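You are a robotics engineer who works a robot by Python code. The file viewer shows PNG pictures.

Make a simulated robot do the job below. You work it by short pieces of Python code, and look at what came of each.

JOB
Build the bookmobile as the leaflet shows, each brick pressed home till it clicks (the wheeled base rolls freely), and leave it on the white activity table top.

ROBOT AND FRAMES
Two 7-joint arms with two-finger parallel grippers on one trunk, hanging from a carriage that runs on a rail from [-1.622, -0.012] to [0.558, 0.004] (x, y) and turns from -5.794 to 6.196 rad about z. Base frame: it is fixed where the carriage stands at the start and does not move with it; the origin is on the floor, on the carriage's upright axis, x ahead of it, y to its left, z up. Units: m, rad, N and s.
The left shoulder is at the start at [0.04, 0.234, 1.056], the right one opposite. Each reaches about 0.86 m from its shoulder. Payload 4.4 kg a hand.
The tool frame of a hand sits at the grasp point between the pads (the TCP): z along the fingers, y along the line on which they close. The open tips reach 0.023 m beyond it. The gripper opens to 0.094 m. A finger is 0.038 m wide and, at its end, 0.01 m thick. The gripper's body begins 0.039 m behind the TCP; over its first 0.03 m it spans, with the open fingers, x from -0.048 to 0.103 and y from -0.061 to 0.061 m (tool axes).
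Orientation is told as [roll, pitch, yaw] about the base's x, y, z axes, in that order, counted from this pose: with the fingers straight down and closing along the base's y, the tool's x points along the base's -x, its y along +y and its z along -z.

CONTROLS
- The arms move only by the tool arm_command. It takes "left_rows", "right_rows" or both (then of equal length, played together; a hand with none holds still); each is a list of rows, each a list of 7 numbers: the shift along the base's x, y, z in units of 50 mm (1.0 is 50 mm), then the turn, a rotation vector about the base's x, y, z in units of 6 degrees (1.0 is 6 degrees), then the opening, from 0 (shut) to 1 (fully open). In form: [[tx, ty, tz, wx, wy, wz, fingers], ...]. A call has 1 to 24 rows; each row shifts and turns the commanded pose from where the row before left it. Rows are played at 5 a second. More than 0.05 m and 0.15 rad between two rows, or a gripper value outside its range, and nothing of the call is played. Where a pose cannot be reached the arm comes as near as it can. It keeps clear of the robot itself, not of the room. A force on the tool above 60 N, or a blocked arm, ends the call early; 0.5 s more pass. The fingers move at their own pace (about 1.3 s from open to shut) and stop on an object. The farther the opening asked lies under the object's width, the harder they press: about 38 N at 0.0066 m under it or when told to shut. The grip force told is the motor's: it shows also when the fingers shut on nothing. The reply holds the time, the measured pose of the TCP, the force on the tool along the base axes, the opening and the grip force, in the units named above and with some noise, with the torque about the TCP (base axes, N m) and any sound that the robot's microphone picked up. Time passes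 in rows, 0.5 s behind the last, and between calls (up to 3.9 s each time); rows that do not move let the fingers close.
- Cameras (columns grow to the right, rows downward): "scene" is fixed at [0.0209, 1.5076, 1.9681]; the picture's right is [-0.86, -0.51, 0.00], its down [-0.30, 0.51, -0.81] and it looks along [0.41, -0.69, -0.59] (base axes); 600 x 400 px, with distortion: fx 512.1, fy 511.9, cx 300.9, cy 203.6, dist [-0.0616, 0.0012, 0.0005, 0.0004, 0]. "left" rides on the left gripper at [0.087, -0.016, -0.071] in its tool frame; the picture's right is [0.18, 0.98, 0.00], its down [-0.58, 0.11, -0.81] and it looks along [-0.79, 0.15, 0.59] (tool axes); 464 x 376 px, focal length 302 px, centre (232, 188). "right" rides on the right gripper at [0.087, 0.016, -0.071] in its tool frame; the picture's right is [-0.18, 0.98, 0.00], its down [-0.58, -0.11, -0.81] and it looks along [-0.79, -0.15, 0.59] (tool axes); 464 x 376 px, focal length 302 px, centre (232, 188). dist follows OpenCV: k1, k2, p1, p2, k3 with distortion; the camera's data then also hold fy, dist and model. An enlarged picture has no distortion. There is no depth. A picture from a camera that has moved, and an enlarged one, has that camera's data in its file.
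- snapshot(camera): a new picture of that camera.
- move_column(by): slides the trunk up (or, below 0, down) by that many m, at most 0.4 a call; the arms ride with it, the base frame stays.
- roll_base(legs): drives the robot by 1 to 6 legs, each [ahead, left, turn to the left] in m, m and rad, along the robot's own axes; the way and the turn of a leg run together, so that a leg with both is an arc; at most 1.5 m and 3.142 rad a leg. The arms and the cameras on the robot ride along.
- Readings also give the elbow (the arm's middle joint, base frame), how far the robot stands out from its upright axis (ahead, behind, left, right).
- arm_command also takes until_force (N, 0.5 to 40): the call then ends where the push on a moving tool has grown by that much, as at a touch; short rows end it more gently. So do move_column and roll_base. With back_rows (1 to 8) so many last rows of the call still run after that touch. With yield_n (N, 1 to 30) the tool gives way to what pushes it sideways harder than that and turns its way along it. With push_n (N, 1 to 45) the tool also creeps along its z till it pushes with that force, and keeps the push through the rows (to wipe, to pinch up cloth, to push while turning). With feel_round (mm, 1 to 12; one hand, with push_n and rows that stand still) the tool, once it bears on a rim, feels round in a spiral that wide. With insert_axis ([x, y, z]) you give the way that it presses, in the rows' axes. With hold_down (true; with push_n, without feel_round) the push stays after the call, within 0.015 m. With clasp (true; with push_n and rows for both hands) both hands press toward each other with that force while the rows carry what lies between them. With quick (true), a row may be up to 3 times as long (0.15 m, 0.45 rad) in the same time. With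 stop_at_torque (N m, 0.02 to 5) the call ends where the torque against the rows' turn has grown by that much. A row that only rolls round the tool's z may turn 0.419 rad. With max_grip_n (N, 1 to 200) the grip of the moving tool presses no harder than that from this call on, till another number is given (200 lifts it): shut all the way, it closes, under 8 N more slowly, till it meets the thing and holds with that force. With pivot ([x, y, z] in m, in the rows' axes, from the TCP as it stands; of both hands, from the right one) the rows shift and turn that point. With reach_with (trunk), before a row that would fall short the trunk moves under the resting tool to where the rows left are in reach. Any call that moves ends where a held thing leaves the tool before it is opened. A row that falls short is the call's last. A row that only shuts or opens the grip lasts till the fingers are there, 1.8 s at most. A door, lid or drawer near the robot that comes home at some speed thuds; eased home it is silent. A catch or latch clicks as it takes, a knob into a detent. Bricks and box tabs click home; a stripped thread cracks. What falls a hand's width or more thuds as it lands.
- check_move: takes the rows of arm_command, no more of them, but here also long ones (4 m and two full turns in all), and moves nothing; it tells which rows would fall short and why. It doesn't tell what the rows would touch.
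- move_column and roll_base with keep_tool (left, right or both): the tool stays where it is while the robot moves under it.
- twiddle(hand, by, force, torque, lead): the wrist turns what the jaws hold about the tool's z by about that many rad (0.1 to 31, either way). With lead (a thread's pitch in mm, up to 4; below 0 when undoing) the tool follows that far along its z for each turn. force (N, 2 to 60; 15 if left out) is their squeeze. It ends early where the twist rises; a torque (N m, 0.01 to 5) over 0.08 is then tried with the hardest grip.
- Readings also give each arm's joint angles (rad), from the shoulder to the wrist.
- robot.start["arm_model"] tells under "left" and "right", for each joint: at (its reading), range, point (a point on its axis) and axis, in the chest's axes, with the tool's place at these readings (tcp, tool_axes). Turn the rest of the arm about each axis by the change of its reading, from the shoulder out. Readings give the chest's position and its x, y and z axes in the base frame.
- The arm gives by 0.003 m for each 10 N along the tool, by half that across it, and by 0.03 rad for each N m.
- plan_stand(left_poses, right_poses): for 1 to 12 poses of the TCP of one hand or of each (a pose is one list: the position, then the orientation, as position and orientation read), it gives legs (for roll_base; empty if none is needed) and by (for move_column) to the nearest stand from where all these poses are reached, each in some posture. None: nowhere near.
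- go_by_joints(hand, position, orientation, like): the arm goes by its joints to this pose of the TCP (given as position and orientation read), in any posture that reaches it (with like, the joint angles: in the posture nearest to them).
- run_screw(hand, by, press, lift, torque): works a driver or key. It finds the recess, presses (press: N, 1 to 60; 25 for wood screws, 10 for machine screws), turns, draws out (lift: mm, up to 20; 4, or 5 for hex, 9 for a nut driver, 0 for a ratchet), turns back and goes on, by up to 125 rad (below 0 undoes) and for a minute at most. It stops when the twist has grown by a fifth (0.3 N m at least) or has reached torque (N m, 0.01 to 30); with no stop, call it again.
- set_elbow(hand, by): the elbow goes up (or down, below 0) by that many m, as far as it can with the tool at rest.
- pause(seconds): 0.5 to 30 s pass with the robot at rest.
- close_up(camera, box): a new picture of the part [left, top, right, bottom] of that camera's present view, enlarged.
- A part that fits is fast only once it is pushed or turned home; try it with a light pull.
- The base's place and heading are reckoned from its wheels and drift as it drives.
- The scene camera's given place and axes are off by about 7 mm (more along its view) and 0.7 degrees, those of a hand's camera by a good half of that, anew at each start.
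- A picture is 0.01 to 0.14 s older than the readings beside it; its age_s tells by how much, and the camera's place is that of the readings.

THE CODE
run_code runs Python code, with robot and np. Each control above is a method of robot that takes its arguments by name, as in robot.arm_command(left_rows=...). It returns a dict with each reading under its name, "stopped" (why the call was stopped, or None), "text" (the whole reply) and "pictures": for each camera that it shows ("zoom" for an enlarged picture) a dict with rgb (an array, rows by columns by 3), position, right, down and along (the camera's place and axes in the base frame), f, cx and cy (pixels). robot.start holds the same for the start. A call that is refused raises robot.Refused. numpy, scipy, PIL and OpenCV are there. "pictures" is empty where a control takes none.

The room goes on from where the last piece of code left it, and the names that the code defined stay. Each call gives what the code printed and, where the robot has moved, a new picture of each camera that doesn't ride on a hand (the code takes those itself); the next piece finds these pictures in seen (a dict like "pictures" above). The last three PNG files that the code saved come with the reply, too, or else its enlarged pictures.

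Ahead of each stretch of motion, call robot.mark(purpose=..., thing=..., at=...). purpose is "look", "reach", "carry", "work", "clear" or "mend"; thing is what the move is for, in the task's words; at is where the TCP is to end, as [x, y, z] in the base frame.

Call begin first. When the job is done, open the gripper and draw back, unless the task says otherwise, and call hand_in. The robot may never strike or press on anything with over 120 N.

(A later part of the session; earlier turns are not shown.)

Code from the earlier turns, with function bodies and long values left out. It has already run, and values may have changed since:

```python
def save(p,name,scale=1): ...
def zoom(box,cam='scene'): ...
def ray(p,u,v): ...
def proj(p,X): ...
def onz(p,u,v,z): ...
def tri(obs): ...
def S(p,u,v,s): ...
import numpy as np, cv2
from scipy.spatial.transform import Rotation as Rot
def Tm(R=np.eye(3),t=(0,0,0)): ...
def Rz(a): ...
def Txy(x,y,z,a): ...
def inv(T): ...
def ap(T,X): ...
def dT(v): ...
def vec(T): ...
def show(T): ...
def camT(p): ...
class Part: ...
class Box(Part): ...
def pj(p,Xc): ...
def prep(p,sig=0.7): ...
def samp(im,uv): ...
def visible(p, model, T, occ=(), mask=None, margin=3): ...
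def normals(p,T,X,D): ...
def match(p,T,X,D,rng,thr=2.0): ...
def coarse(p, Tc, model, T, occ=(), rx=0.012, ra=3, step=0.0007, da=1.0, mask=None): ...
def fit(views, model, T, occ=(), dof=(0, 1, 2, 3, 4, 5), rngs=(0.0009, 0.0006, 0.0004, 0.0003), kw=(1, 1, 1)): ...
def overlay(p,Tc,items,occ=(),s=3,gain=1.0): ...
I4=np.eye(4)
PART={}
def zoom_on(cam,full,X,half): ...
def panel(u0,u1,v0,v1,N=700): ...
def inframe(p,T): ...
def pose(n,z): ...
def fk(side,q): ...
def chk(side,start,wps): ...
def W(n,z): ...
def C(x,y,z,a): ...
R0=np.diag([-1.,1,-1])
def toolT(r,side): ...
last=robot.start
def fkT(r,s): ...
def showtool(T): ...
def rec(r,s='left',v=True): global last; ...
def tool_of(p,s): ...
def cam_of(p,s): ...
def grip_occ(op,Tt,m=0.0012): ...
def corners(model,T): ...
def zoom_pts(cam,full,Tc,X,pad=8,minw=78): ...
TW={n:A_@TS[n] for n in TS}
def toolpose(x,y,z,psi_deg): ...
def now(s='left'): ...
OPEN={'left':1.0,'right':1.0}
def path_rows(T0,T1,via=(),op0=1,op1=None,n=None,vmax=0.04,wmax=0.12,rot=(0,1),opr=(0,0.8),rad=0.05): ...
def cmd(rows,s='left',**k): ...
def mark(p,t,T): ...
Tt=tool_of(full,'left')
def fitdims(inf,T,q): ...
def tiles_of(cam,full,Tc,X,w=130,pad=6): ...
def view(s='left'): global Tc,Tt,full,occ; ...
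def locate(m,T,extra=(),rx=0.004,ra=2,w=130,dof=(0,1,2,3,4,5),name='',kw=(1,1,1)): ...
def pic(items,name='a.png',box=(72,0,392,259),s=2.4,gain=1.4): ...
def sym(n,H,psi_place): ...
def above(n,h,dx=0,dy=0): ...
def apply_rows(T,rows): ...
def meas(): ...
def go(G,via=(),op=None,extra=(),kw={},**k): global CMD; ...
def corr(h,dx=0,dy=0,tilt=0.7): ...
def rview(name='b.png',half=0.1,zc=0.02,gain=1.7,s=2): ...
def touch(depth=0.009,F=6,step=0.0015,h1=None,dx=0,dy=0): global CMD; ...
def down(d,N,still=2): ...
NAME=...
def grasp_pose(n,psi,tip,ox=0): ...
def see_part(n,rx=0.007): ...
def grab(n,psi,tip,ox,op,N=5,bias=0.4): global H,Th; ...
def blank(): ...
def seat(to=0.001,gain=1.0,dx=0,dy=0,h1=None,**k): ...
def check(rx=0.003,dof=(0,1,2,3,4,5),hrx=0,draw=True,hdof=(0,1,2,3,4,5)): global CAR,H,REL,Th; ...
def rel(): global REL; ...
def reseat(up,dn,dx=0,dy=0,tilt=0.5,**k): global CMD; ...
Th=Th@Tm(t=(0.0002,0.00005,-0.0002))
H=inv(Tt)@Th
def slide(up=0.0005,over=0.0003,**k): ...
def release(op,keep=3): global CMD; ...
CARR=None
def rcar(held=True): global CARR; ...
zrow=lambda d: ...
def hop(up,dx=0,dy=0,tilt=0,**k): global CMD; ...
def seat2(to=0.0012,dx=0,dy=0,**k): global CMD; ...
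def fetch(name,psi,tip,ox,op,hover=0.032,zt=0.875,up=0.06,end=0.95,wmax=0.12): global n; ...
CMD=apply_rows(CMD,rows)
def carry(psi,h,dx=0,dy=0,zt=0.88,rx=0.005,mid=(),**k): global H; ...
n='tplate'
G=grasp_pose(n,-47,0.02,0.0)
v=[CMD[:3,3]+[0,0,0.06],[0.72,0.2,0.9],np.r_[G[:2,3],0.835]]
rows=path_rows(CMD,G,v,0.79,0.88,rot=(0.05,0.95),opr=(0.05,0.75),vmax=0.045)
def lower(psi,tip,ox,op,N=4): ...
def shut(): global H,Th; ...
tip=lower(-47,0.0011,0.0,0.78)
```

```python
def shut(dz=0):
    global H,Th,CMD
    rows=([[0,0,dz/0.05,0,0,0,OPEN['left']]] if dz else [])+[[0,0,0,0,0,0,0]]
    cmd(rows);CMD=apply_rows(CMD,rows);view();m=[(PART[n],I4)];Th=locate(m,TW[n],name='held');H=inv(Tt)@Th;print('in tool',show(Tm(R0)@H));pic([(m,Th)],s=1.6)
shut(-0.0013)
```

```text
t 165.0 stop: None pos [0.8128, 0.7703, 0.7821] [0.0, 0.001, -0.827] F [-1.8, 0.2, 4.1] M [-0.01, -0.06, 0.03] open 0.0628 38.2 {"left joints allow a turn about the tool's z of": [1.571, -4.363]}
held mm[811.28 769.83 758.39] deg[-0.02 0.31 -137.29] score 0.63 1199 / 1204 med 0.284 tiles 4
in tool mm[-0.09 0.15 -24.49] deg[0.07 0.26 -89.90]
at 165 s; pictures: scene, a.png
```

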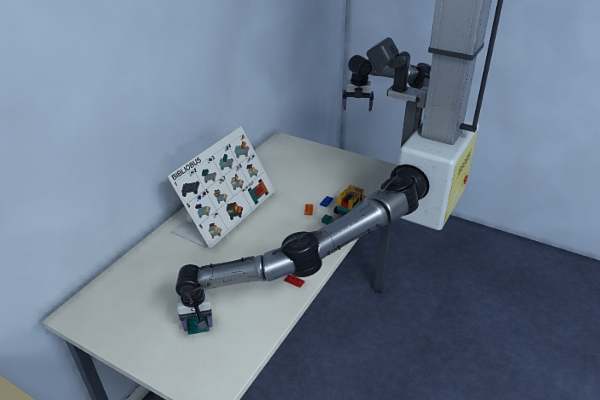

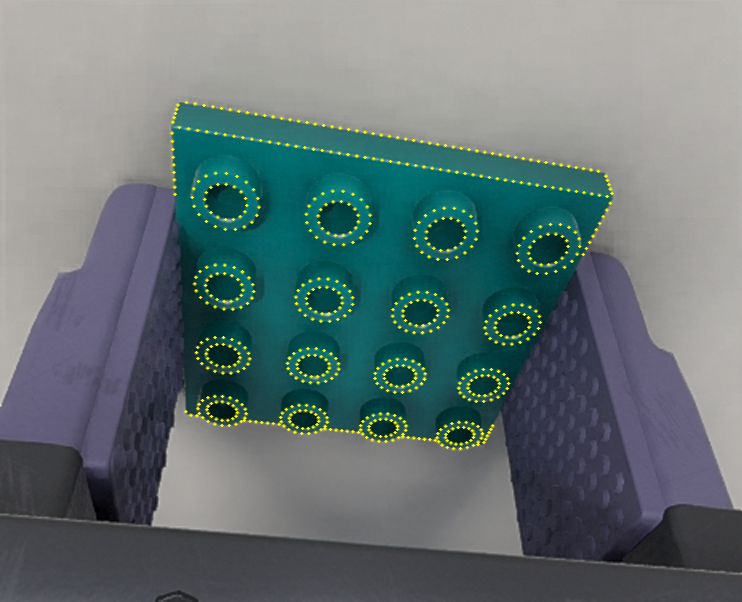

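```python
def carry(psi,h,dx=0,dy=0,zt=0.88,rx=0.005,mid=(),z0=None,**k):
    global H
    H=sym(n,H,psi);G=above(n,h,dx,dy);print(showtool(G));mark('carry',NAME[n],above(n,0))
    G[:3,:3]=Rot.from_rotvec(np.radians([0.1,0.17,-0.25])).as_matrix()@G[:3,:3]
    go(G,[[*CMD[:2,3],z0 or zt]]+[[*p,zt] for p in mid]+[[*G[:2,3],max(zt,G[2,3]+0.03)]],rot=(0.08,0.85),vmax=0.045)
    check(rx=rx,**k)
rcar(False);CAR=Txy(0.6565,0.0135+CARR[1,3]-0.0114,0.7906,np.radians(-93.45))
carry(-93,0.016,zt=0.915,z0=0.835,mid=[(0.715,0.22)])
```

```text
car by right cam mm[650.78 10.43 792.03] deg[-0.27 -0.05 -92.91] 0.69 0.26
mm[658.38 44.36 888.69] deg[-0.26 0.07 -93.55]
t 170.2 stop: None pos [0.6585, 0.0447, 0.8883] [-0.007, -0.005, -1.633] F [-1.0, 0.3, 0.1] M [0.02, -0.01, 0.0] open 0.0628 37.9 {"left joints allow a turn about the tool's z of": [3.316, -2.618]}
 rows 24 meas-cmd mm [-0.6  -0.25 -0.53] deg [-0.41 -0.02  0.21] elbow [0.7602, 0.3562, 1.0342] q [1.508, 0.414, -1.527, 2.384, 1.548, -1.618, 0.342] chest z 1.0544
held mm[657.04 43.49 863.57] deg[-0.15 -0.28 -93.54] score 0.00 1200 / 1203 med 0.283 tiles 4
in tool mm[-0.06 0.14 -24.45] deg[0.24 -0.07 0.09]
car mm[655.40 12.32 790.39] deg[0.05 0.36 -93.31] score 0.68 555 / 574 med 0.415 tiles 4
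REL (car axes) mm[0.33 -0.10 15.39] deg[-0.19 -0.65 -0.23]
at 170 s; pictures: scene, a.png
```

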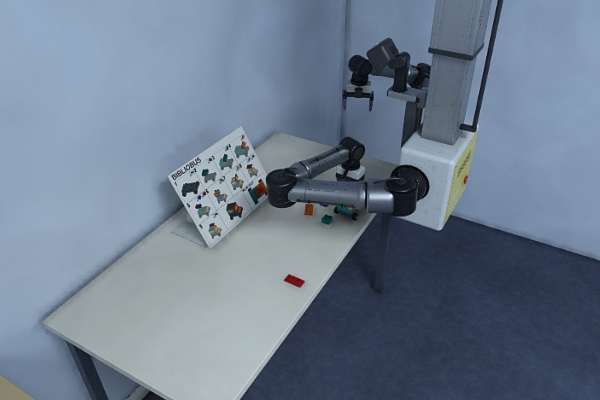

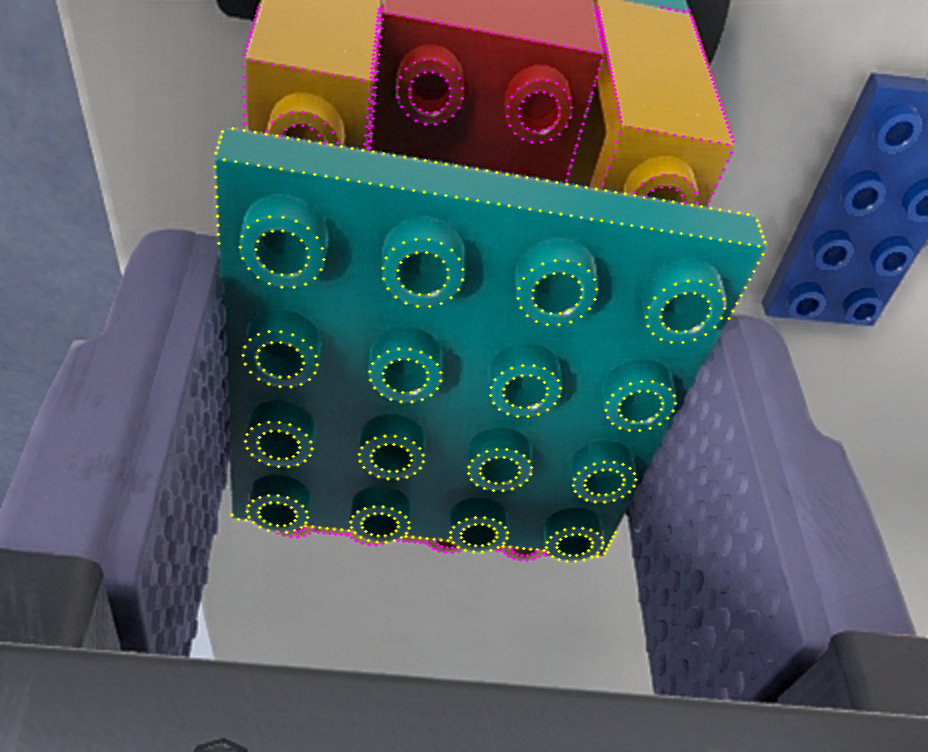

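```python
go(corr(0.0056,dx=0.0003,tilt=0.8),n=4);check(hdof=None,draw=False)
```

```text
t 171.1 stop: None pos [0.6592, 0.0439, 0.8803] [-0.004, 0.006, -1.634] F [0.6, -0.1, 0.2] M [0.0, -0.02, 0.03] open 0.0628 38.4 {"left joints allow a turn about the tool's z of": [3.316, -2.618]}
 rows 4 meas-cmd mm [-0.28  0.15  1.11] deg [-0.27 -0.01 -0.04] elbow [0.7587, 0.3532, 1.03] q [1.497, 0.407, -1.548, 2.381, 1.527, -1.621, 0.346] chest z 1.0543
in tool mm[-0.06 0.14 -24.45] deg[0.24 -0.07 0.09]
car mm[655.62 13.35 790.22] deg[0.08 0.25 -93.35] score 0.71 810 / 826 med 0.35 tiles 6
REL (car axes) mm[-0.07 -0.26 7.33] deg[-0.12 0.14 -0.18]
at 171 s; pictures: scene, a.png
```

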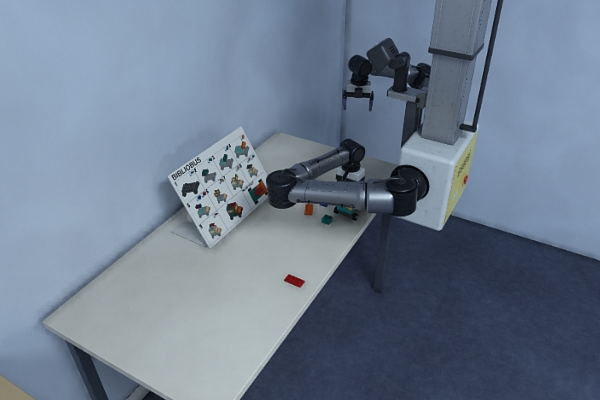

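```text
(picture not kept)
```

```python
seat2(dx=0.0,dy=-0.0001,hdof=None,draw=False)
```

```text
t 172.4 stop: None pos [0.6586, 0.0445, 0.8768] [-0.004, 0.001, -1.636] F [-1.5, 0.4, 9.3] M [-0.15, 0.15, -0.01] open 0.0628 38.6 {'left_mean force': [-1.18, 0.21, 7.64], 'right_mean force': [0.08, 0.25, 0.27], "left joints allow a turn about the tool's z of": [3.316, -2.618]}
in tool mm[-0.06 0.14 -24.45] deg[0.24 -0.07 0.09]
car mm[656.00 11.93 790.64] deg[0.10 0.20 -93.33] score 0.72 870 / 888 med 0.359 tiles 6
REL (car axes) mm[-0.61 0.59 3.92] deg[-0.16 -0.15 -0.25]
at 172 s; pictures: scene, a.png
```

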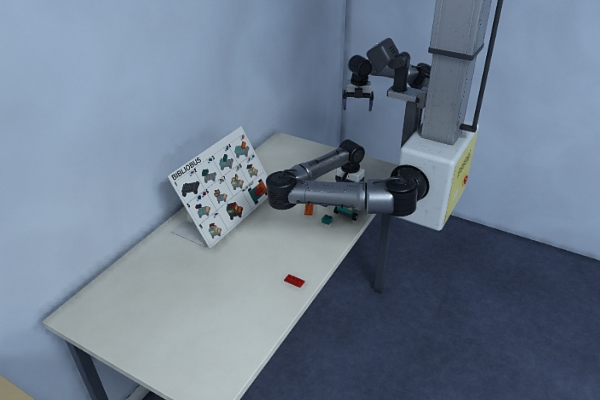

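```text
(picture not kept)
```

```python
G=corr(REL[2,3]+0.001,dx=0.0001,dy=-0.0002,tilt=0);go(G,n=2,extra=[zrow(0)]*2);check(hdof=None,draw=False)
```

```text
t 173.3 stop: None pos [0.6583, 0.044, 0.8769] [0.0, 0.001, -1.626] F [0.4, -0.5, 5.4] M [-0.16, -0.04, -0.02] open 0.0628 37.8 {'left_mean force': [0.02, -0.31, 5.76], 'right_mean force': [0.2, 0.31, 0.3], "left joints allow a turn about the tool's z of": [3.316, -2.618]}
 rows 4 meas-cmd mm [0.44 0.71 2.89] deg [-0.6  -0.24  0.12] elbow [0.7576, 0.3561, 1.0268] q [1.491, 0.408, -1.553, 2.382, 1.511, -1.616, 0.353] chest z 1.0543
in tool mm[-0.06 0.14 -24.45] deg[0.24 -0.07 0.09]
car mm[656.13 11.95 790.20] deg[0.19 0.21 -93.35] score 0.74 877 / 897 med 0.329 tiles 6
REL (car axes) mm[-0.81 0.37 4.06] deg[0.04 -0.16 0.21]
at 173 s; pictures: scene, a.png
```

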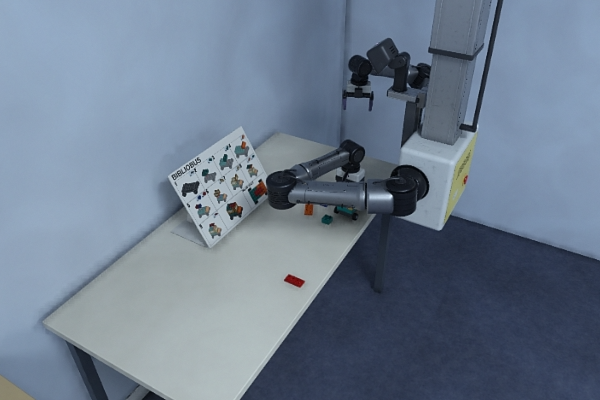

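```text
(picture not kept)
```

```python
hop(0.0032,dx=0.0,dy=0.0002,hdof=None,draw=False)
```

```text
t 174.3 stop: None pos [0.6583, 0.0419, 0.8771] [-0.005, 0.008, -1.626] F [-0.6, 0.5, -0.6] M [0.04, 0.0, -0.03] open 0.0628 38.0 {"left joints allow a turn about the tool's z of": [3.316, -2.618]}
in tool mm[-0.06 0.14 -24.45] deg[0.24 -0.07 0.09]
car mm[655.31 11.91 790.19] deg[0.08 0.36 -93.29] score 0.71 863 / 876 med 0.313 tiles 6
REL (car axes) mm[0.47 -0.74 5.15] deg[-0.16 0.18 0.17]
at 174 s; pictures: scene, a.png
```

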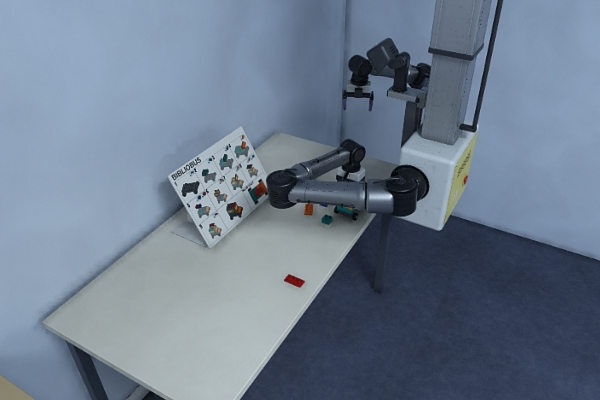

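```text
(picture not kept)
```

```python
seat2(dx=0.00015,dy=-0.0003,hdof=None,draw=False)
```

```text
t 175.6 stop: None pos [0.6586, 0.0431, 0.8772] [-0.003, 0.008, -1.626] F [-1.2, 0.9, 6.2] M [-0.05, 0.01, -0.01] open 0.0628 38.2 {'left_mean force': [-0.98, -0.07, 5.94], 'right_mean force': [0.35, -0.38, 0.06], "left joints allow a turn about the tool's z of": [3.316, -2.618]}
in tool mm[-0.06 0.14 -24.45] deg[0.24 -0.07 0.09]
car mm[656.66 10.49 790.58] deg[0.18 0.26 -93.06] score 0.68 899 / 912 med 0.329 tiles 6
REL (car axes) mm[0.00 0.12 3.20] deg[-0.12 0.12 0.02]
at 176 s; pictures: scene, a.png
```

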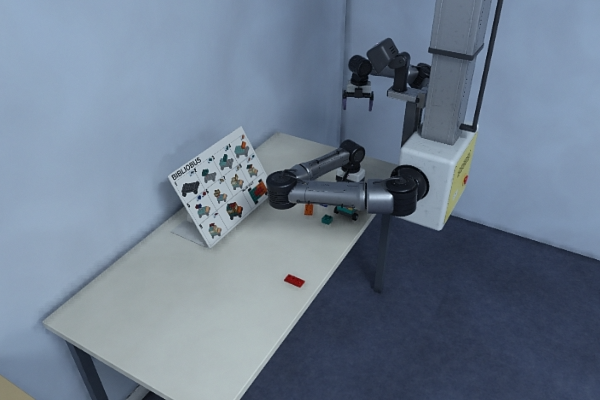

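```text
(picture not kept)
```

```python
r=down(0.0112,5);check(hdof=(0,1,2,3,4,5),draw=False);rview(s=1.5,zc=0.04);
```

```text
t 177.1 stop: None pos [0.6584, 0.0423, 0.8734] [-0.001, 0.004, -1.626] F [-2.8, -0.3, 28.4] M [-0.07, 0.0, 0.03] open 0.0628 37.7 {'left_mean force': [-4.01, 0.08, 26.56], 'right_mean force': [0.35, -0.27, 0.15], "left joints allow a turn about the tool's z of": [3.316, -2.618], 'heard': 'click'}
 rows 7 meas-cmd mm [ 0.43 -0.1  11.33] deg [-0.44 -0.19  0.31] elbow [0.7602, 0.3508, 1.0242] q [1.482, 0.403, -1.56, 2.381, 1.499, -1.614, 0.354] chest z 1.0545
held mm[658.53 43.57 848.45] deg[0.13 0.09 -93.25] score 0.00 1198 / 1203 med 0.296 tiles 4
in tool mm[-0.02 0.13 -24.44] deg[0.20 -0.17 0.04]
car mm[656.78 11.91 790.85] deg[0.13 0.26 -93.22] score 0.71 887 / 893 med 0.335 tiles 6
REL (car axes) mm[0.03 0.10 -0.14] deg[-0.00 -0.17 -0.02]
at 177 s; pictures: scene, a.png, b.png
```

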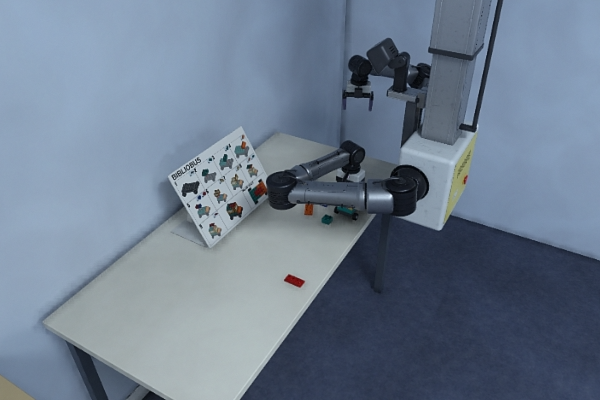

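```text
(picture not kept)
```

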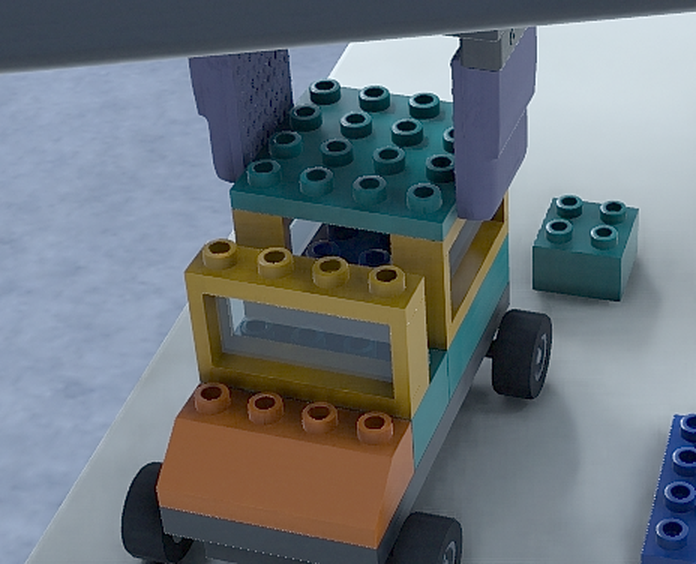

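```python
release(0.79)
n='oplate';G=grasp_pose(n,-154,0.02,0.007);mark('reach',NAME[n],grasp_pose(n,-154,0.001,0.007))
v=[CMD[:3,3]+[0,0,0.035],np.r_[G[:2,3],0.90]]
go(G,v,op=0.85,rot=(0.08,0.95),opr=(0.08,0.75),vmax=0.04);see_part(n)
```

```text
t 178.3 stop: None pos [0.6582, 0.0424, 0.8701] [-0.003, 0.006, -1.626] F [-0.2, -1.0, -0.8] M [0.02, 0.01, 0.01] open 0.0747 0.0 {"left joints allow a turn about the tool's z of": [3.316, -2.618]}
meas-cmd [-0.24  0.22  0.64]
t 181.6 stop: None pos [0.7965, 0.096, 0.8013] [-0.003, -0.004, -2.677] F [-0.2, 0.1, 0.6] M [0.01, -0.03, -0.01] open 0.0809 0.0 {"left joints allow a turn about the tool's z of": [1.745, -4.363]}
 rows 14 meas-cmd mm [-0.1   1.57  0.1 ] deg [0.09 0.27 0.46] elbow [0.7284, 0.4143, 0.9926] q [1.386, 0.579, -1.625, 2.012, 1.368, -1.501, -1.227] chest z 1.056
oplate mm[800.12 99.65 757.87] deg[0.38 -0.48 -64.11] score 0.61 1443 / 1448 med 0.372 tiles 4
shift [-2.6  1.6 -0.1]
at 182 s; pictures: scene, a.png
```

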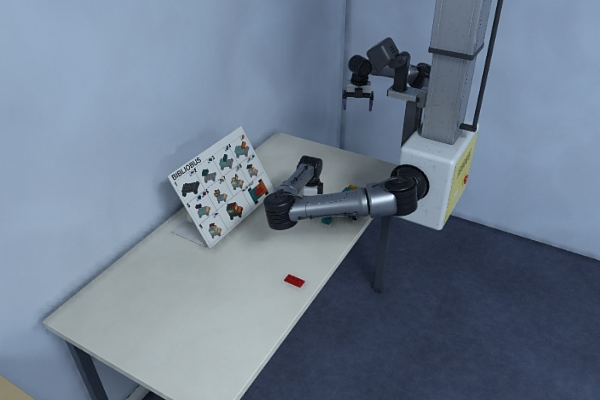

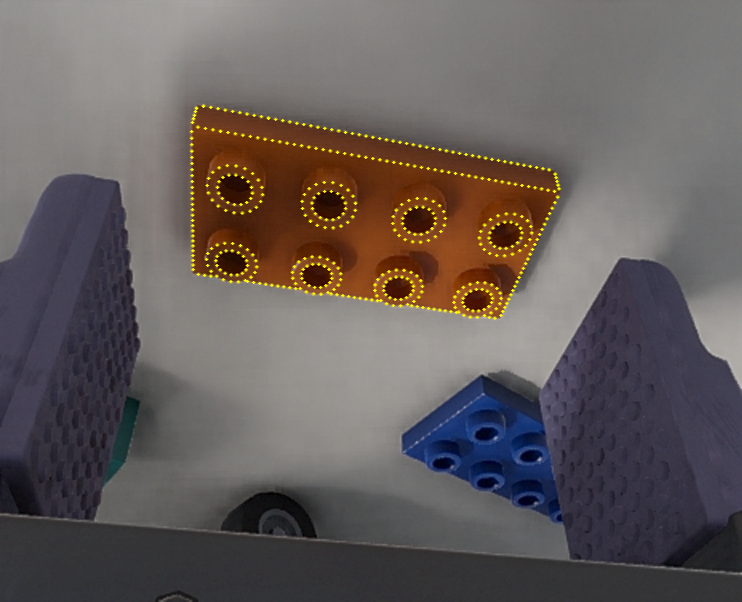

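```python
tip=lower(-154,0.0012,0.007,0.78);print(tip)
if 0.0003<tip<0.0021: shut()
else: blank()
```

```text
t 182.9 stop: None pos [0.7942, 0.0943, 0.783] [0.003, -0.001, -2.695] F [-0.4, 0.0, 0.7] M [0.02, -0.02, 0.02] open 0.0747 0.2 {"left joints allow a turn about the tool's z of": [1.745, -4.363]}
 rows 4 meas-cmd mm [-0.17  0.36  0.94] deg [-0.15  0.24  0.13] elbow [0.7284, 0.4127, 0.9834] q [1.354, 0.578, -1.642, 2.007, 1.326, -1.473, -1.243] chest z 1.056
oplate mm[800.00 98.54 758.39] deg[0.39 -0.54 -64.18] score 0.62 1301 / 1303 med 0.411 tiles 4
in tool mm[-7.08 -0.33 -24.82] deg[0.48 -0.24 90.32]
0.00181599747974006
t 184.2 stop: None pos [0.7942, 0.0943, 0.783] [0.003, -0.001, -2.697] F [-0.6, 0.4, -0.5] M [0.0, -0.03, -0.02] open 0.0628 38.4 {'left_mean force': [0.05, -0.11, -0.08], 'right_mean force': [0.15, 0.03, -0.02], "left joints allow a turn about the tool's z of": [1.745, -4.363]}
held mm[800.05 97.98 758.31] deg[0.32 -0.61 -64.33] score 0.60 1205 / 1209 med 0.392 tiles 4
in tool mm[-6.90 0.23 -24.85] deg[0.38 -0.38 90.17]
at 184 s; pictures: scene, a.png
```

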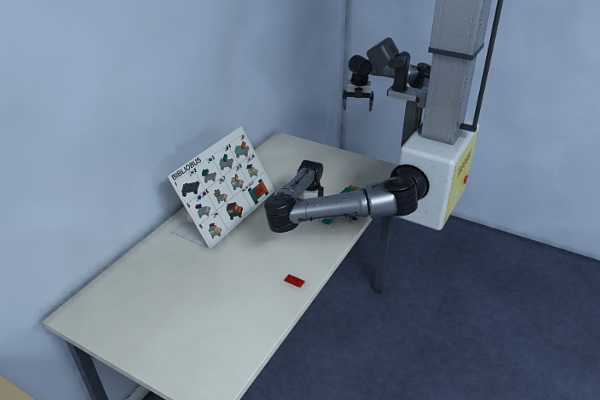

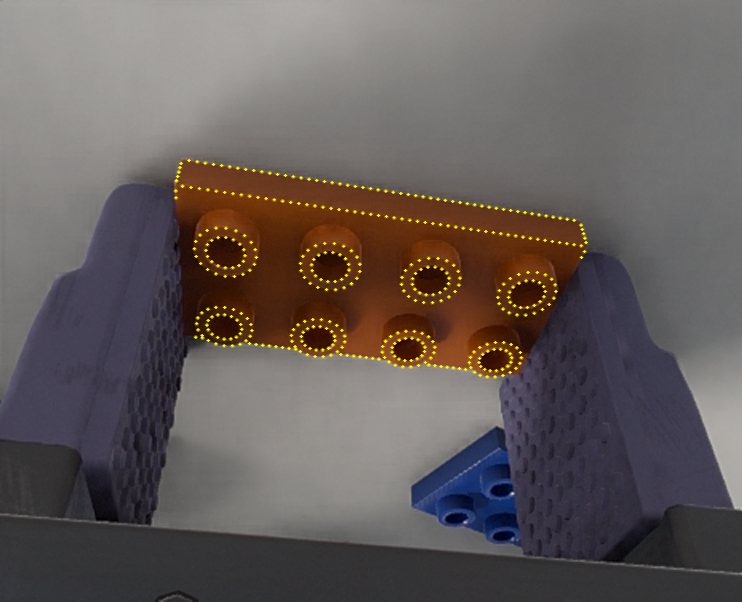

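```python
CAR=Txy(0.6563,0.0118,0.7906,np.radians(-93.25))
carry(-93,0.017,dx=0.001,zt=0.92)
```

```text
mm[654.88 -11.89 890.10] deg[-0.38 -0.38 -93.42]
t 187.7 stop: None pos [0.6538, -0.0127, 0.8904] [-0.008, -0.007, -1.633] F [-0.2, 0.6, -0.2] M [0.02, 0.0, -0.01] open 0.0628 37.9 {"left joints allow a turn about the tool's z of": [3.316, -2.618]}
 rows 16 meas-cmd mm [-1.14 -0.61  0.23] deg [-0.19 -0.15  0.06] elbow [0.7729, 0.2927, 1.0389] q [1.529, 0.241, -1.539, 2.274, 1.557, -1.6, 0.405] chest z 1.0538
held mm[654.14 -5.52 865.49] deg[-0.27 0.16 -3.65] score 0.00 1199 / 1204 med 0.381 tiles 4
in tool mm[-7.03 0.17 -24.69] deg[0.29 -0.16 90.00]
car mm[656.04 11.48 790.45] deg[-0.03 0.19 -93.37] score 0.70 730 / 730 med 0.259 tiles 6
REL (car axes) mm[0.84 -0.93 17.50] deg[-0.13 -0.45 -0.28]
at 188 s; pictures: scene, a.png
```

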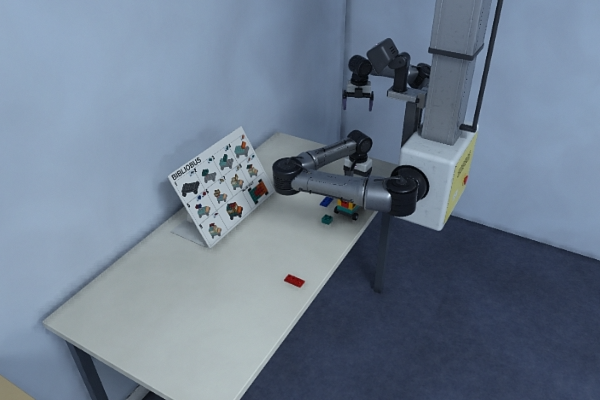

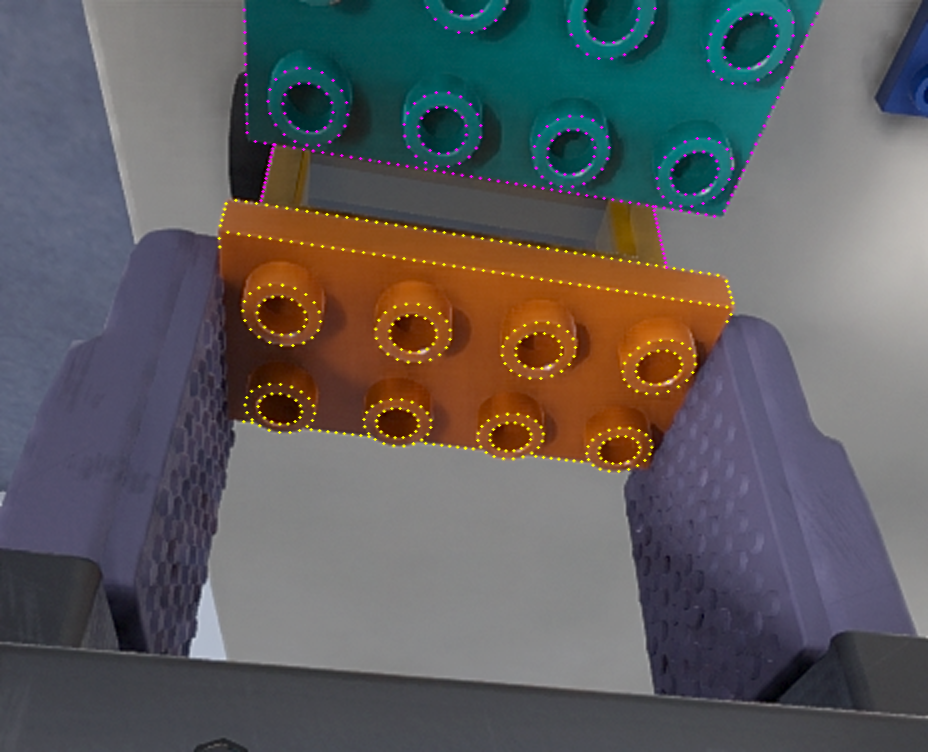

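```python
go(corr(0.0053,dx=0.0009,dy=-0.0002,tilt=0.6),n=4);check(hdof=None,draw=False)
```

```text
t 188.7 stop: None pos [0.6553, -0.0123, 0.8788] [-0.007, -0.01, -1.624] F [1.4, -0.2, 0.7] M [0.02, 0.02, 0.02] open 0.0628 37.6 {"left joints allow a turn about the tool's z of": [3.316, -2.618]}
 rows 4 meas-cmd mm [-0.74 -0.14  0.42] deg [-0.55 -0.06  0.32] elbow [0.7765, 0.2957, 1.0329] q [1.511, 0.244, -1.564, 2.272, 1.524, -1.592, 0.408] chest z 1.0538
in tool mm[-7.03 0.17 -24.69] deg[0.29 -0.16 90.00]
car mm[655.75 11.08 789.70] deg[0.04 0.21 -93.22] score 0.73 658 / 658 med 0.256 tiles 6
REL (car axes) mm[0.23 0.00 5.76] deg[-0.25 -0.49 0.13]
at 189 s; pictures: scene, a.png
```

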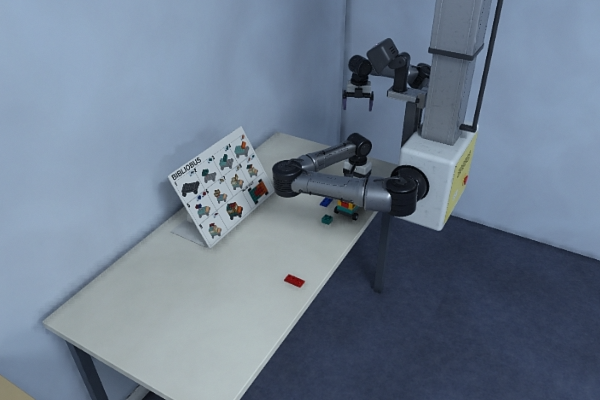

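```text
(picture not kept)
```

```python
seat2(dx=0.00015,dy=0.0,hdof=None,draw=False)
```

```text
t 190.0 stop: None pos [0.6541, -0.0122, 0.876] [-0.005, -0.011, -1.626] F [-0.9, 0.3, 6.2] M [0.0, 0.03, -0.04] open 0.0628 38.1 {'left_mean force': [-0.86, 0.12, 5.48], 'right_mean force': [-0.01, 0.05, -0.12], "left joints allow a turn about the tool's z of": [3.316, -2.618]}
in tool mm[-7.03 0.17 -24.69] deg[0.29 -0.16 90.00]
car mm[655.50 10.81 790.43] deg[0.05 0.09 -93.41] score 0.74 662 / 666 med 0.227 tiles 6
REL (car axes) mm[0.15 0.02 2.84] deg[-0.16 -0.45 0.23]
at 190 s; pictures: scene, a.png
```

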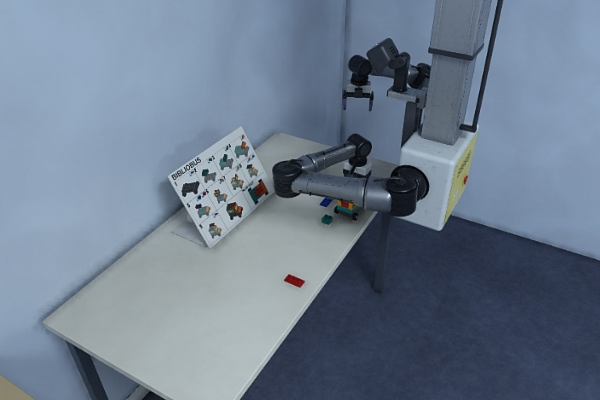

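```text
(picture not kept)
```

```python
r=down(0.0078,5);check(hdof=(0,1,2,3,4,5),draw=False);rview(s=1.5,zc=0.04);
```

```text
t 191.5 stop: None pos [0.6556, -0.0114, 0.873] [0.001, -0.007, -1.627] F [-1.3, 0.3, 19.8] M [0.06, -0.13, 0.0] open 0.0628 38.1 {'left_mean force': [-1.81, -0.31, 19.27], 'right_mean force': [0.04, -0.3, -0.09], "left joints allow a turn about the tool's z of": [3.316, -2.618], 'heard': 'click'}
 rows 7 meas-cmd mm [-0.81  0.58  7.68] deg [-0.39 -0.46  0.19] elbow [0.7719, 0.2934, 1.0274] q [1.503, 0.243, -1.576, 2.276, 1.503, -1.59, 0.412] chest z 1.0539
held mm[654.44 -4.33 848.82] deg[-0.20 0.00 -3.26] score 0.00 1031 / 1038 med 0.256 tiles 4
in tool mm[-7.26 0.12 -24.49] deg[0.18 -0.05 89.93]
car mm[655.41 11.63 791.26] deg[0.01 0.07 -93.37] score 0.71 677 / 681 med 0.251 tiles 6
REL (car axes) mm[-0.08 -0.02 -0.02] deg[-0.01 -0.27 0.11]
at 192 s; pictures: scene, a.png, b.png
```

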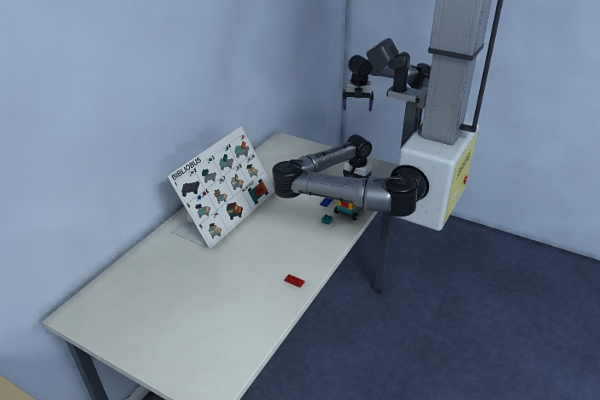

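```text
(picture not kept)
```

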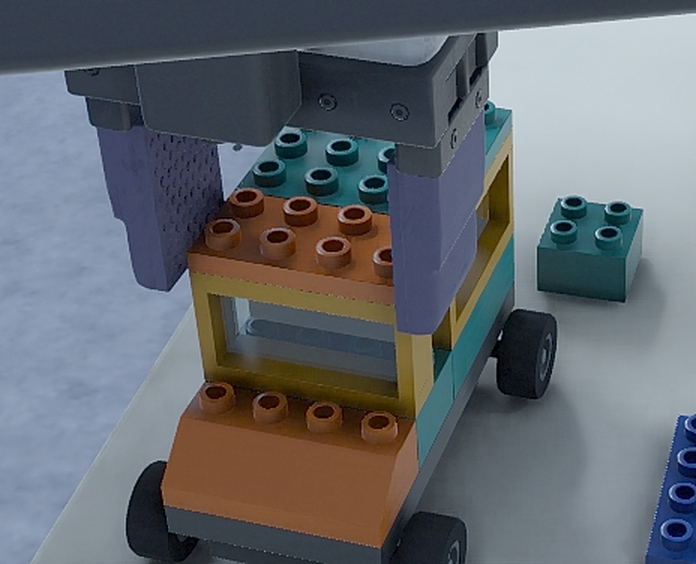

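```python
release(0.79)
n='rplate';G=grasp_pose(n,0,0.02,0.0);mark('reach',NAME[n],grasp_pose(n,0,0.004,0.0))
v=[CMD[:3,3]+[0,0,0.04],[0.73,0.22,0.905],np.r_[G[:2,3],0.84]]
go(G,v,op=0.52,rot=(0.05,0.92),opr=(0.15,0.8),vmax=0.045,rad=0.08);see_part(n)
rview(s=1.5,zc=0.04);rcar(False);
```

```text
t 192.6 stop: None pos [0.6535, -0.0123, 0.8698] [-0.01, -0.004, -1.625] F [-0.8, 0.2, -0.1] M [-0.02, -0.02, -0.03] open 0.0739 0.1 {"left joints allow a turn about the tool's z of": [3.316, -2.618]}
meas-cmd [-2.14  0.37 -0.39]
t 197.1 stop: None pos [0.6546, 0.4627, 0.8023] [0.002, -0.003, -0.006] F [0.4, 0.5, -0.4] M [-0.01, -0.01, -0.02] open 0.0488 0.0 {"left joints allow a turn about the tool's z of": [3.491, -2.269]}
 rows 21 meas-cmd mm [ 1.64 -0.88  1.32] deg [ 0.13 -0.18  0.15] elbow [0.3769, 0.6105, 1.0597] q [1.304, 1.728, -1.642, 2.29, 1.372, -1.292, 0.59] chest z 1.0533
rplate mm[652.41 465.56 758.41] deg[-0.38 0.12 179.25] score 0.64 695 / 700 med 0.294 tiles 2
shift [0.1 1.6 0.4]
car by right cam mm[650.38 8.97 792.03] deg[-0.27 -0.05 -92.90] 0.69 0.26
at 197 s; pictures: scene, a.png, b.png
```

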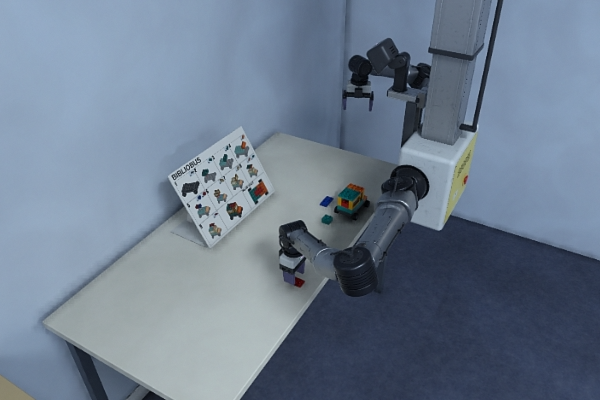

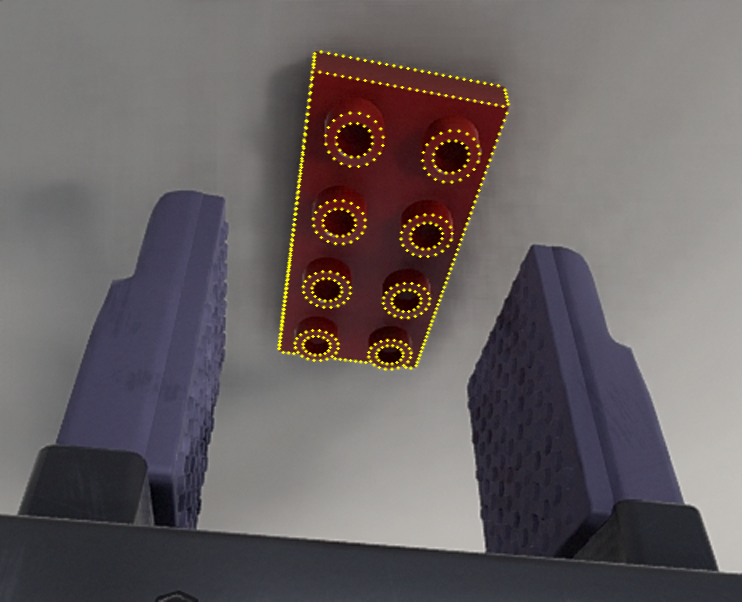

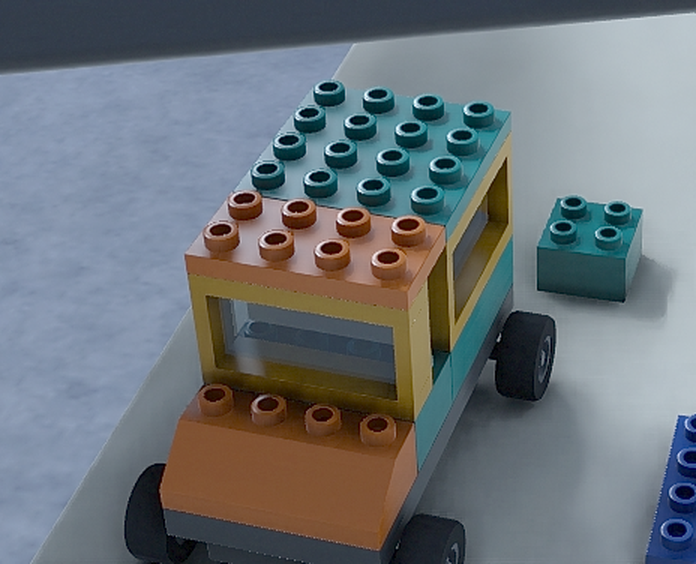

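```python
tip=lower(0,0.0042,0.0,0.44);print(tip)
if 0.0036<tip<0.0048: shut()
else: blank()
```

```text
t 198.2 stop: None pos [0.6524, 0.4677, 0.7857] [0.001, -0.002, -0.014] F [0.2, 0.6, 0.3] M [0.02, -0.01, 0.0] open 0.0428 0.1 {"left joints allow a turn about the tool's z of": [3.491, -2.443]}
 rows 4 meas-cmd mm [1.4  0.99 1.  ] deg [ 0.24 -0.35  0.04] elbow [0.3814, 0.6139, 1.0599] q [1.272, 1.719, -1.672, 2.269, 1.337, -1.239, 0.581] chest z 1.0533
rplate mm[653.92 465.27 758.74] deg[-0.24 0.08 179.10] score 0.65 620 / 627 med 0.309 tiles 2
in tool mm[0.54 -1.29 -26.12] deg[-0.08 -0.13 -179.97]
0.003122006310935753
at 198 s; pictures: scene, a.png
```

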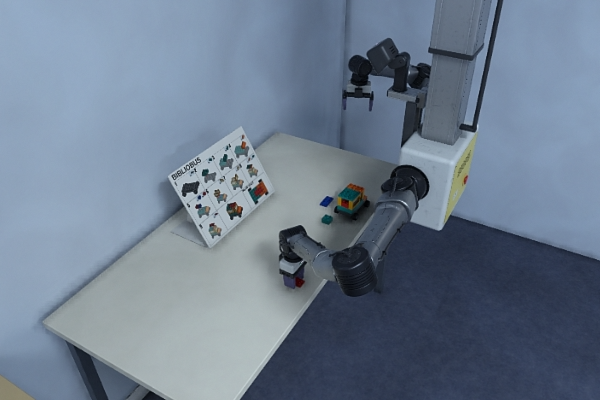

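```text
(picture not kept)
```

```python
rows=[[0,-0.0008/0.05,0.0012/0.05,0,0,0,0.44]];cmd(rows);CMD=apply_rows(CMD,rows)
view();T=locate([(PART[n],I4)],TW[n],name=n);TW[n]=T;h=Tm(R0)@inv(Tt)@T;print('in tool',show(h));tip=-h[2,3]-0.023
if 0.003<tip<0.005: shut()
else: blank()
```

```text
t 198.8 stop: None pos [0.6521, 0.464, 0.7864] [0.003, -0.002, -0.015] F [0.2, 0.0, 0.4] M [0.01, 0.01, -0.04] open 0.0428 0.1 {"left joints allow a turn about the tool's z of": [3.491, -2.443]}
rplate mm[652.93 466.28 759.28] deg[-0.25 0.07 179.15] score 0.64 710 / 717 med 0.255 tiles 2
in tool mm[1.15 1.13 -27.81] deg[-0.13 -0.16 -179.90]
t 199.6 stop: None pos [0.6521, 0.464, 0.7864] [0.003, -0.002, -0.015] F [0.3, 0.1, -0.4] M [0.03, -0.02, -0.02] open 0.0309 38.3 {'left_mean force': [0.07, -0.08, 0.13], 'right_mean force': [0.3, 0.3, -0.08], "left joints allow a turn about the tool's z of": [3.491, -2.443]}
held mm[652.87 465.46 759.26] deg[-0.26 0.11 178.85] score 0.62 503 / 506 med 0.275 tiles 2
in tool mm[1.10 0.19 -27.84] deg[-0.13 -0.13 179.79]
at 200 s; pictures: scene, a.png
```

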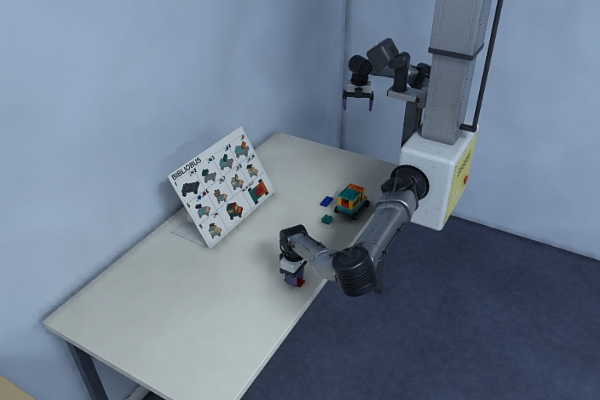

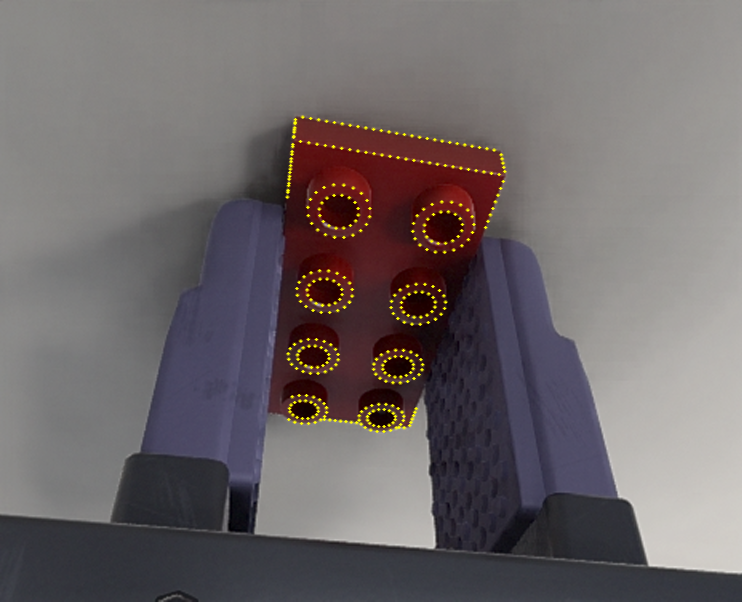

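```python
CAR=Txy(0.6557,0.0112,0.7906,np.radians(-93.3));H=sym(n,H,-93);H0=H.copy();mark('carry',NAME[n],above(n,0))
go(Tm(t=(0,0,0.012))@CMD,n=2);view();Th=locate([(PART[n],I4)],Tt@H,rx=0.001,name='held');H=inv(Tt)@Th;print('in tool',show(Tm(R0)@H))
assert np.linalg.norm((H-H0)[:3,3])<0.0005 and last['left_opening']>0.030
carry(-93,0.012,zt=0.92,z0=0.85,mid=[(0.735,0.22)])
```

```text
t 200.4 stop: None pos [0.6523, 0.4647, 0.7972] [0.003, -0.003, -0.014] F [-0.3, 0.0, -0.4] M [-0.01, -0.02, 0.02] open 0.0309 38.5 {"left joints allow a turn about the tool's z of": [3.491, -2.443]}
 rows 2 meas-cmd mm [ 0.28 -0.58  0.34] deg [ 0.29 -0.37  0.06] elbow [0.3795, 0.6128, 1.0561] q [1.285, 1.731, -1.641, 2.286, 1.363, -1.274, 0.578] chest z 1.0533
held mm[652.37 465.01 770.60] deg[0.27 -0.08 -1.08] score 0.64 500 / 503 med 0.332 tiles 2
in tool mm[1.10 0.18 -27.84] deg[0.11 0.11 -0.21]
mm[655.63 12.36 894.44] deg[-0.11 -0.11 -93.09]
t 205.7 stop: None pos [0.6565, 0.0125, 0.8968] [-0.004, -0.007, -1.625] F [0.1, -0.7, 0.7] M [0.02, 0.02, 0.01] open 0.0309 37.9 {"left joints allow a turn about the tool's z of": [3.316, -2.618]}
 rows 24 meas-cmd mm [0.61 0.15 1.74] deg [-0.34  0.05  0.22] elbow [0.7669, 0.3187, 1.0397] q [1.525, 0.312, -1.531, 2.325, 1.56, -1.611, 0.393] chest z 1.0575
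held mm[655.83 11.65 868.09] deg[-0.43 -0.01 -93.33] score 0.00 501 / 504 med 0.367 tiles 2
in tool mm[0.72 0.08 -27.47] deg[-0.02 0.30 -0.20]
car mm[656.18 10.66 790.66] deg[-0.07 0.05 -93.48] score 0.70 370 / 372 med 0.277 tiles 4
REL (car axes) mm[-1.03 -0.49 13.42] deg[-0.37 -0.06 0.15]
at 206 s; pictures: scene, a.png
```

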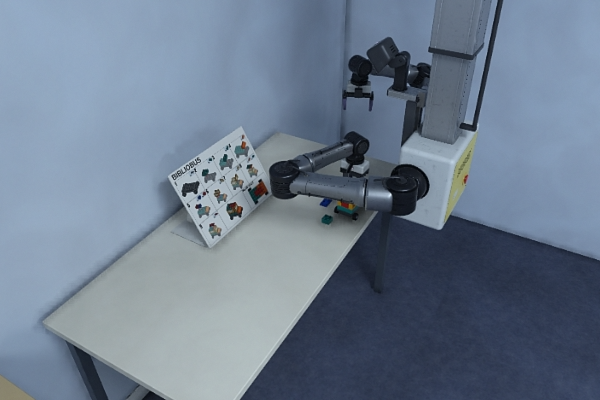

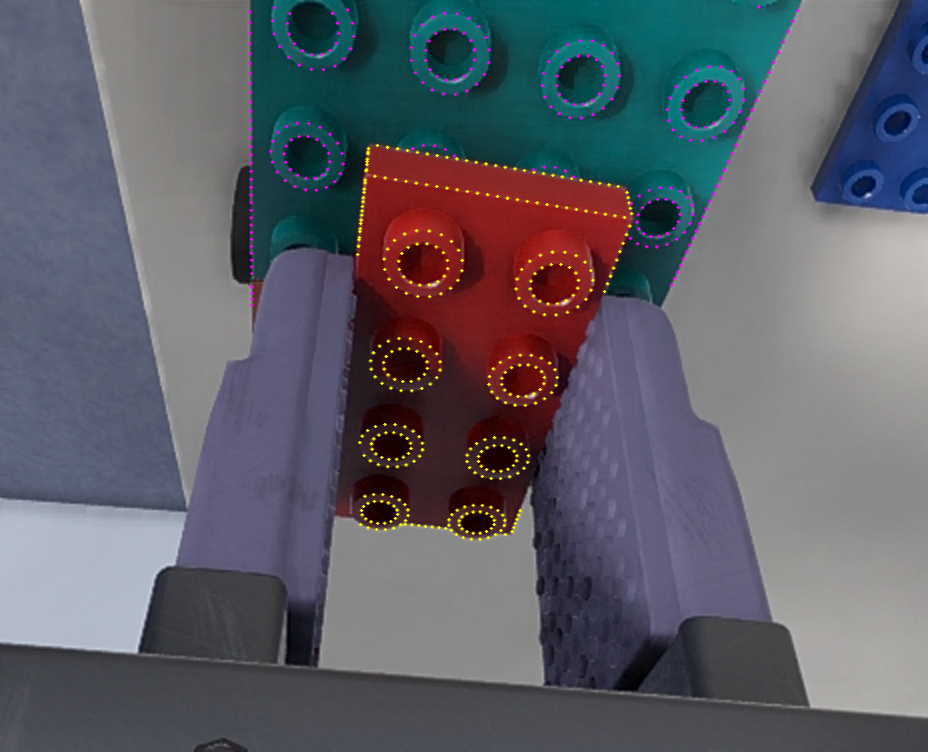

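```python
go(corr(0.0054,dx=0.0002,tilt=0.6),n=4);check(hdof=None,draw=False)
```

```text
t 206.7 stop: None pos [0.6569, 0.0116, 0.8884] [0.002, -0.001, -1.624] F [0.6, 0.0, -0.6] M [0.02, -0.02, -0.02] open 0.0309 38.2 {"left joints allow a turn about the tool's z of": [3.316, -2.618]}
 rows 4 meas-cmd mm [0.4  0.32 1.68] deg [-0.11 -0.16  0.41] elbow [0.7698, 0.3182, 1.0384] q [1.517, 0.307, -1.55, 2.323, 1.534, -1.609, 0.396] chest z 1.0575
in tool mm[0.72 0.08 -27.47] deg[-0.02 0.30 -0.20]
car mm[655.71 10.46 790.78] deg[0.02 -0.00 -93.41] score 0.71 367 / 367 med 0.262 tiles 4
REL (car axes) mm[0.01 0.18 5.54] deg[0.05 0.19 0.11]
at 207 s; pictures: scene, a.png
```

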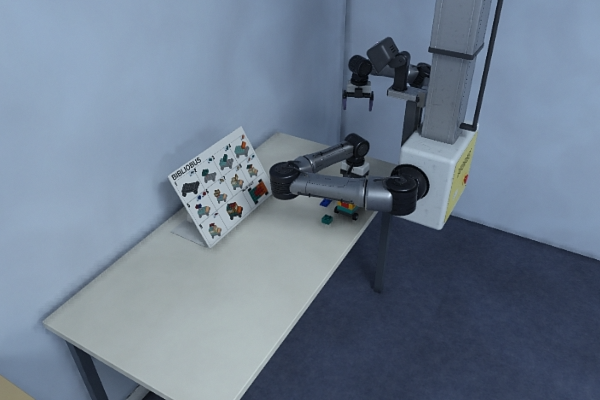

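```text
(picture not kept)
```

```python
seat2(dx=0.0,dy=0.0001,hdof=None,draw=False)
```

```text
t 208.0 stop: None pos [0.6565, 0.011, 0.8855] [0.002, -0.002, -1.624] F [-0.2, -0.7, 5.8] M [-0.01, 0.01, 0.01] open 0.0309 37.5 {'left_mean force': [-0.61, -0.29, 6.16], 'right_mean force': [-0.15, 0.28, 0.36], "left joints allow a turn about the tool's z of": [3.316, -2.618]}
in tool mm[0.72 0.08 -27.47] deg[-0.02 0.30 -0.20]
car mm[655.90 10.99 790.26] deg[-0.01 0.06 -93.29] score 0.70 368 / 368 med 0.249 tiles 4
REL (car axes) mm[-0.07 -0.02 3.31] deg[0.05 0.16 -0.02]
at 208 s; pictures: scene, a.png
```

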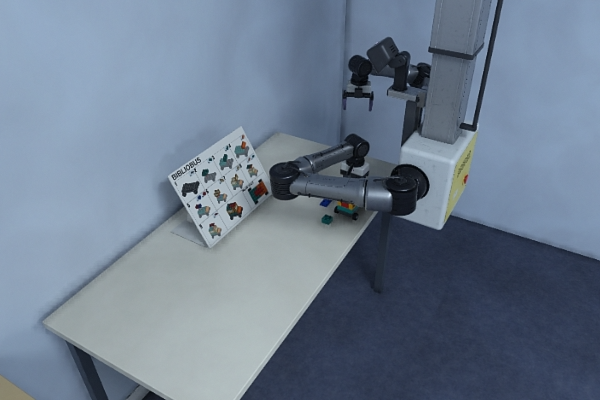

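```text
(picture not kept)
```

```python
r=down(0.011,5);check(hdof=(0,1,2,3,4,5));rview(s=1.5,zc=0.04);
```

```text
t 209.5 stop: None pos [0.656, 0.01, 0.8832] [-0.001, -0.003, -1.625] F [-5.1, -0.3, 31.1] M [0.12, 0.23, 0.02] open 0.0309 37.9 {'left_mean force': [-5.91, 0.03, 31.47], 'right_mean force': [0.16, 0.27, 0.16], "left joints allow a turn about the tool's z of": [3.316, -2.618]}
 rows 7 meas-cmd mm [ 0.14 -0.75 12.24] deg [-0.25  0.02  0.4 ] elbow [0.7724, 0.3195, 1.0362] q [1.506, 0.307, -1.557, 2.321, 1.522, -1.604, 0.394] chest z 1.0576
held mm[655.95 10.14 856.21] deg[-0.10 0.09 -93.19] score 0.00 502 / 503 med 0.401 tiles 2
in tool mm[0.44 0.03 -27.21] deg[-0.00 0.39 -0.12]
car mm[655.97 9.80 790.99] deg[0.01 0.00 -93.21] score 0.70 351 / 352 med 0.24 tiles 4
REL (car axes) mm[-0.35 -0.03 1.22] deg[-0.11 0.09 0.03]
at 210 s; pictures: scene, a.png, b.png
```

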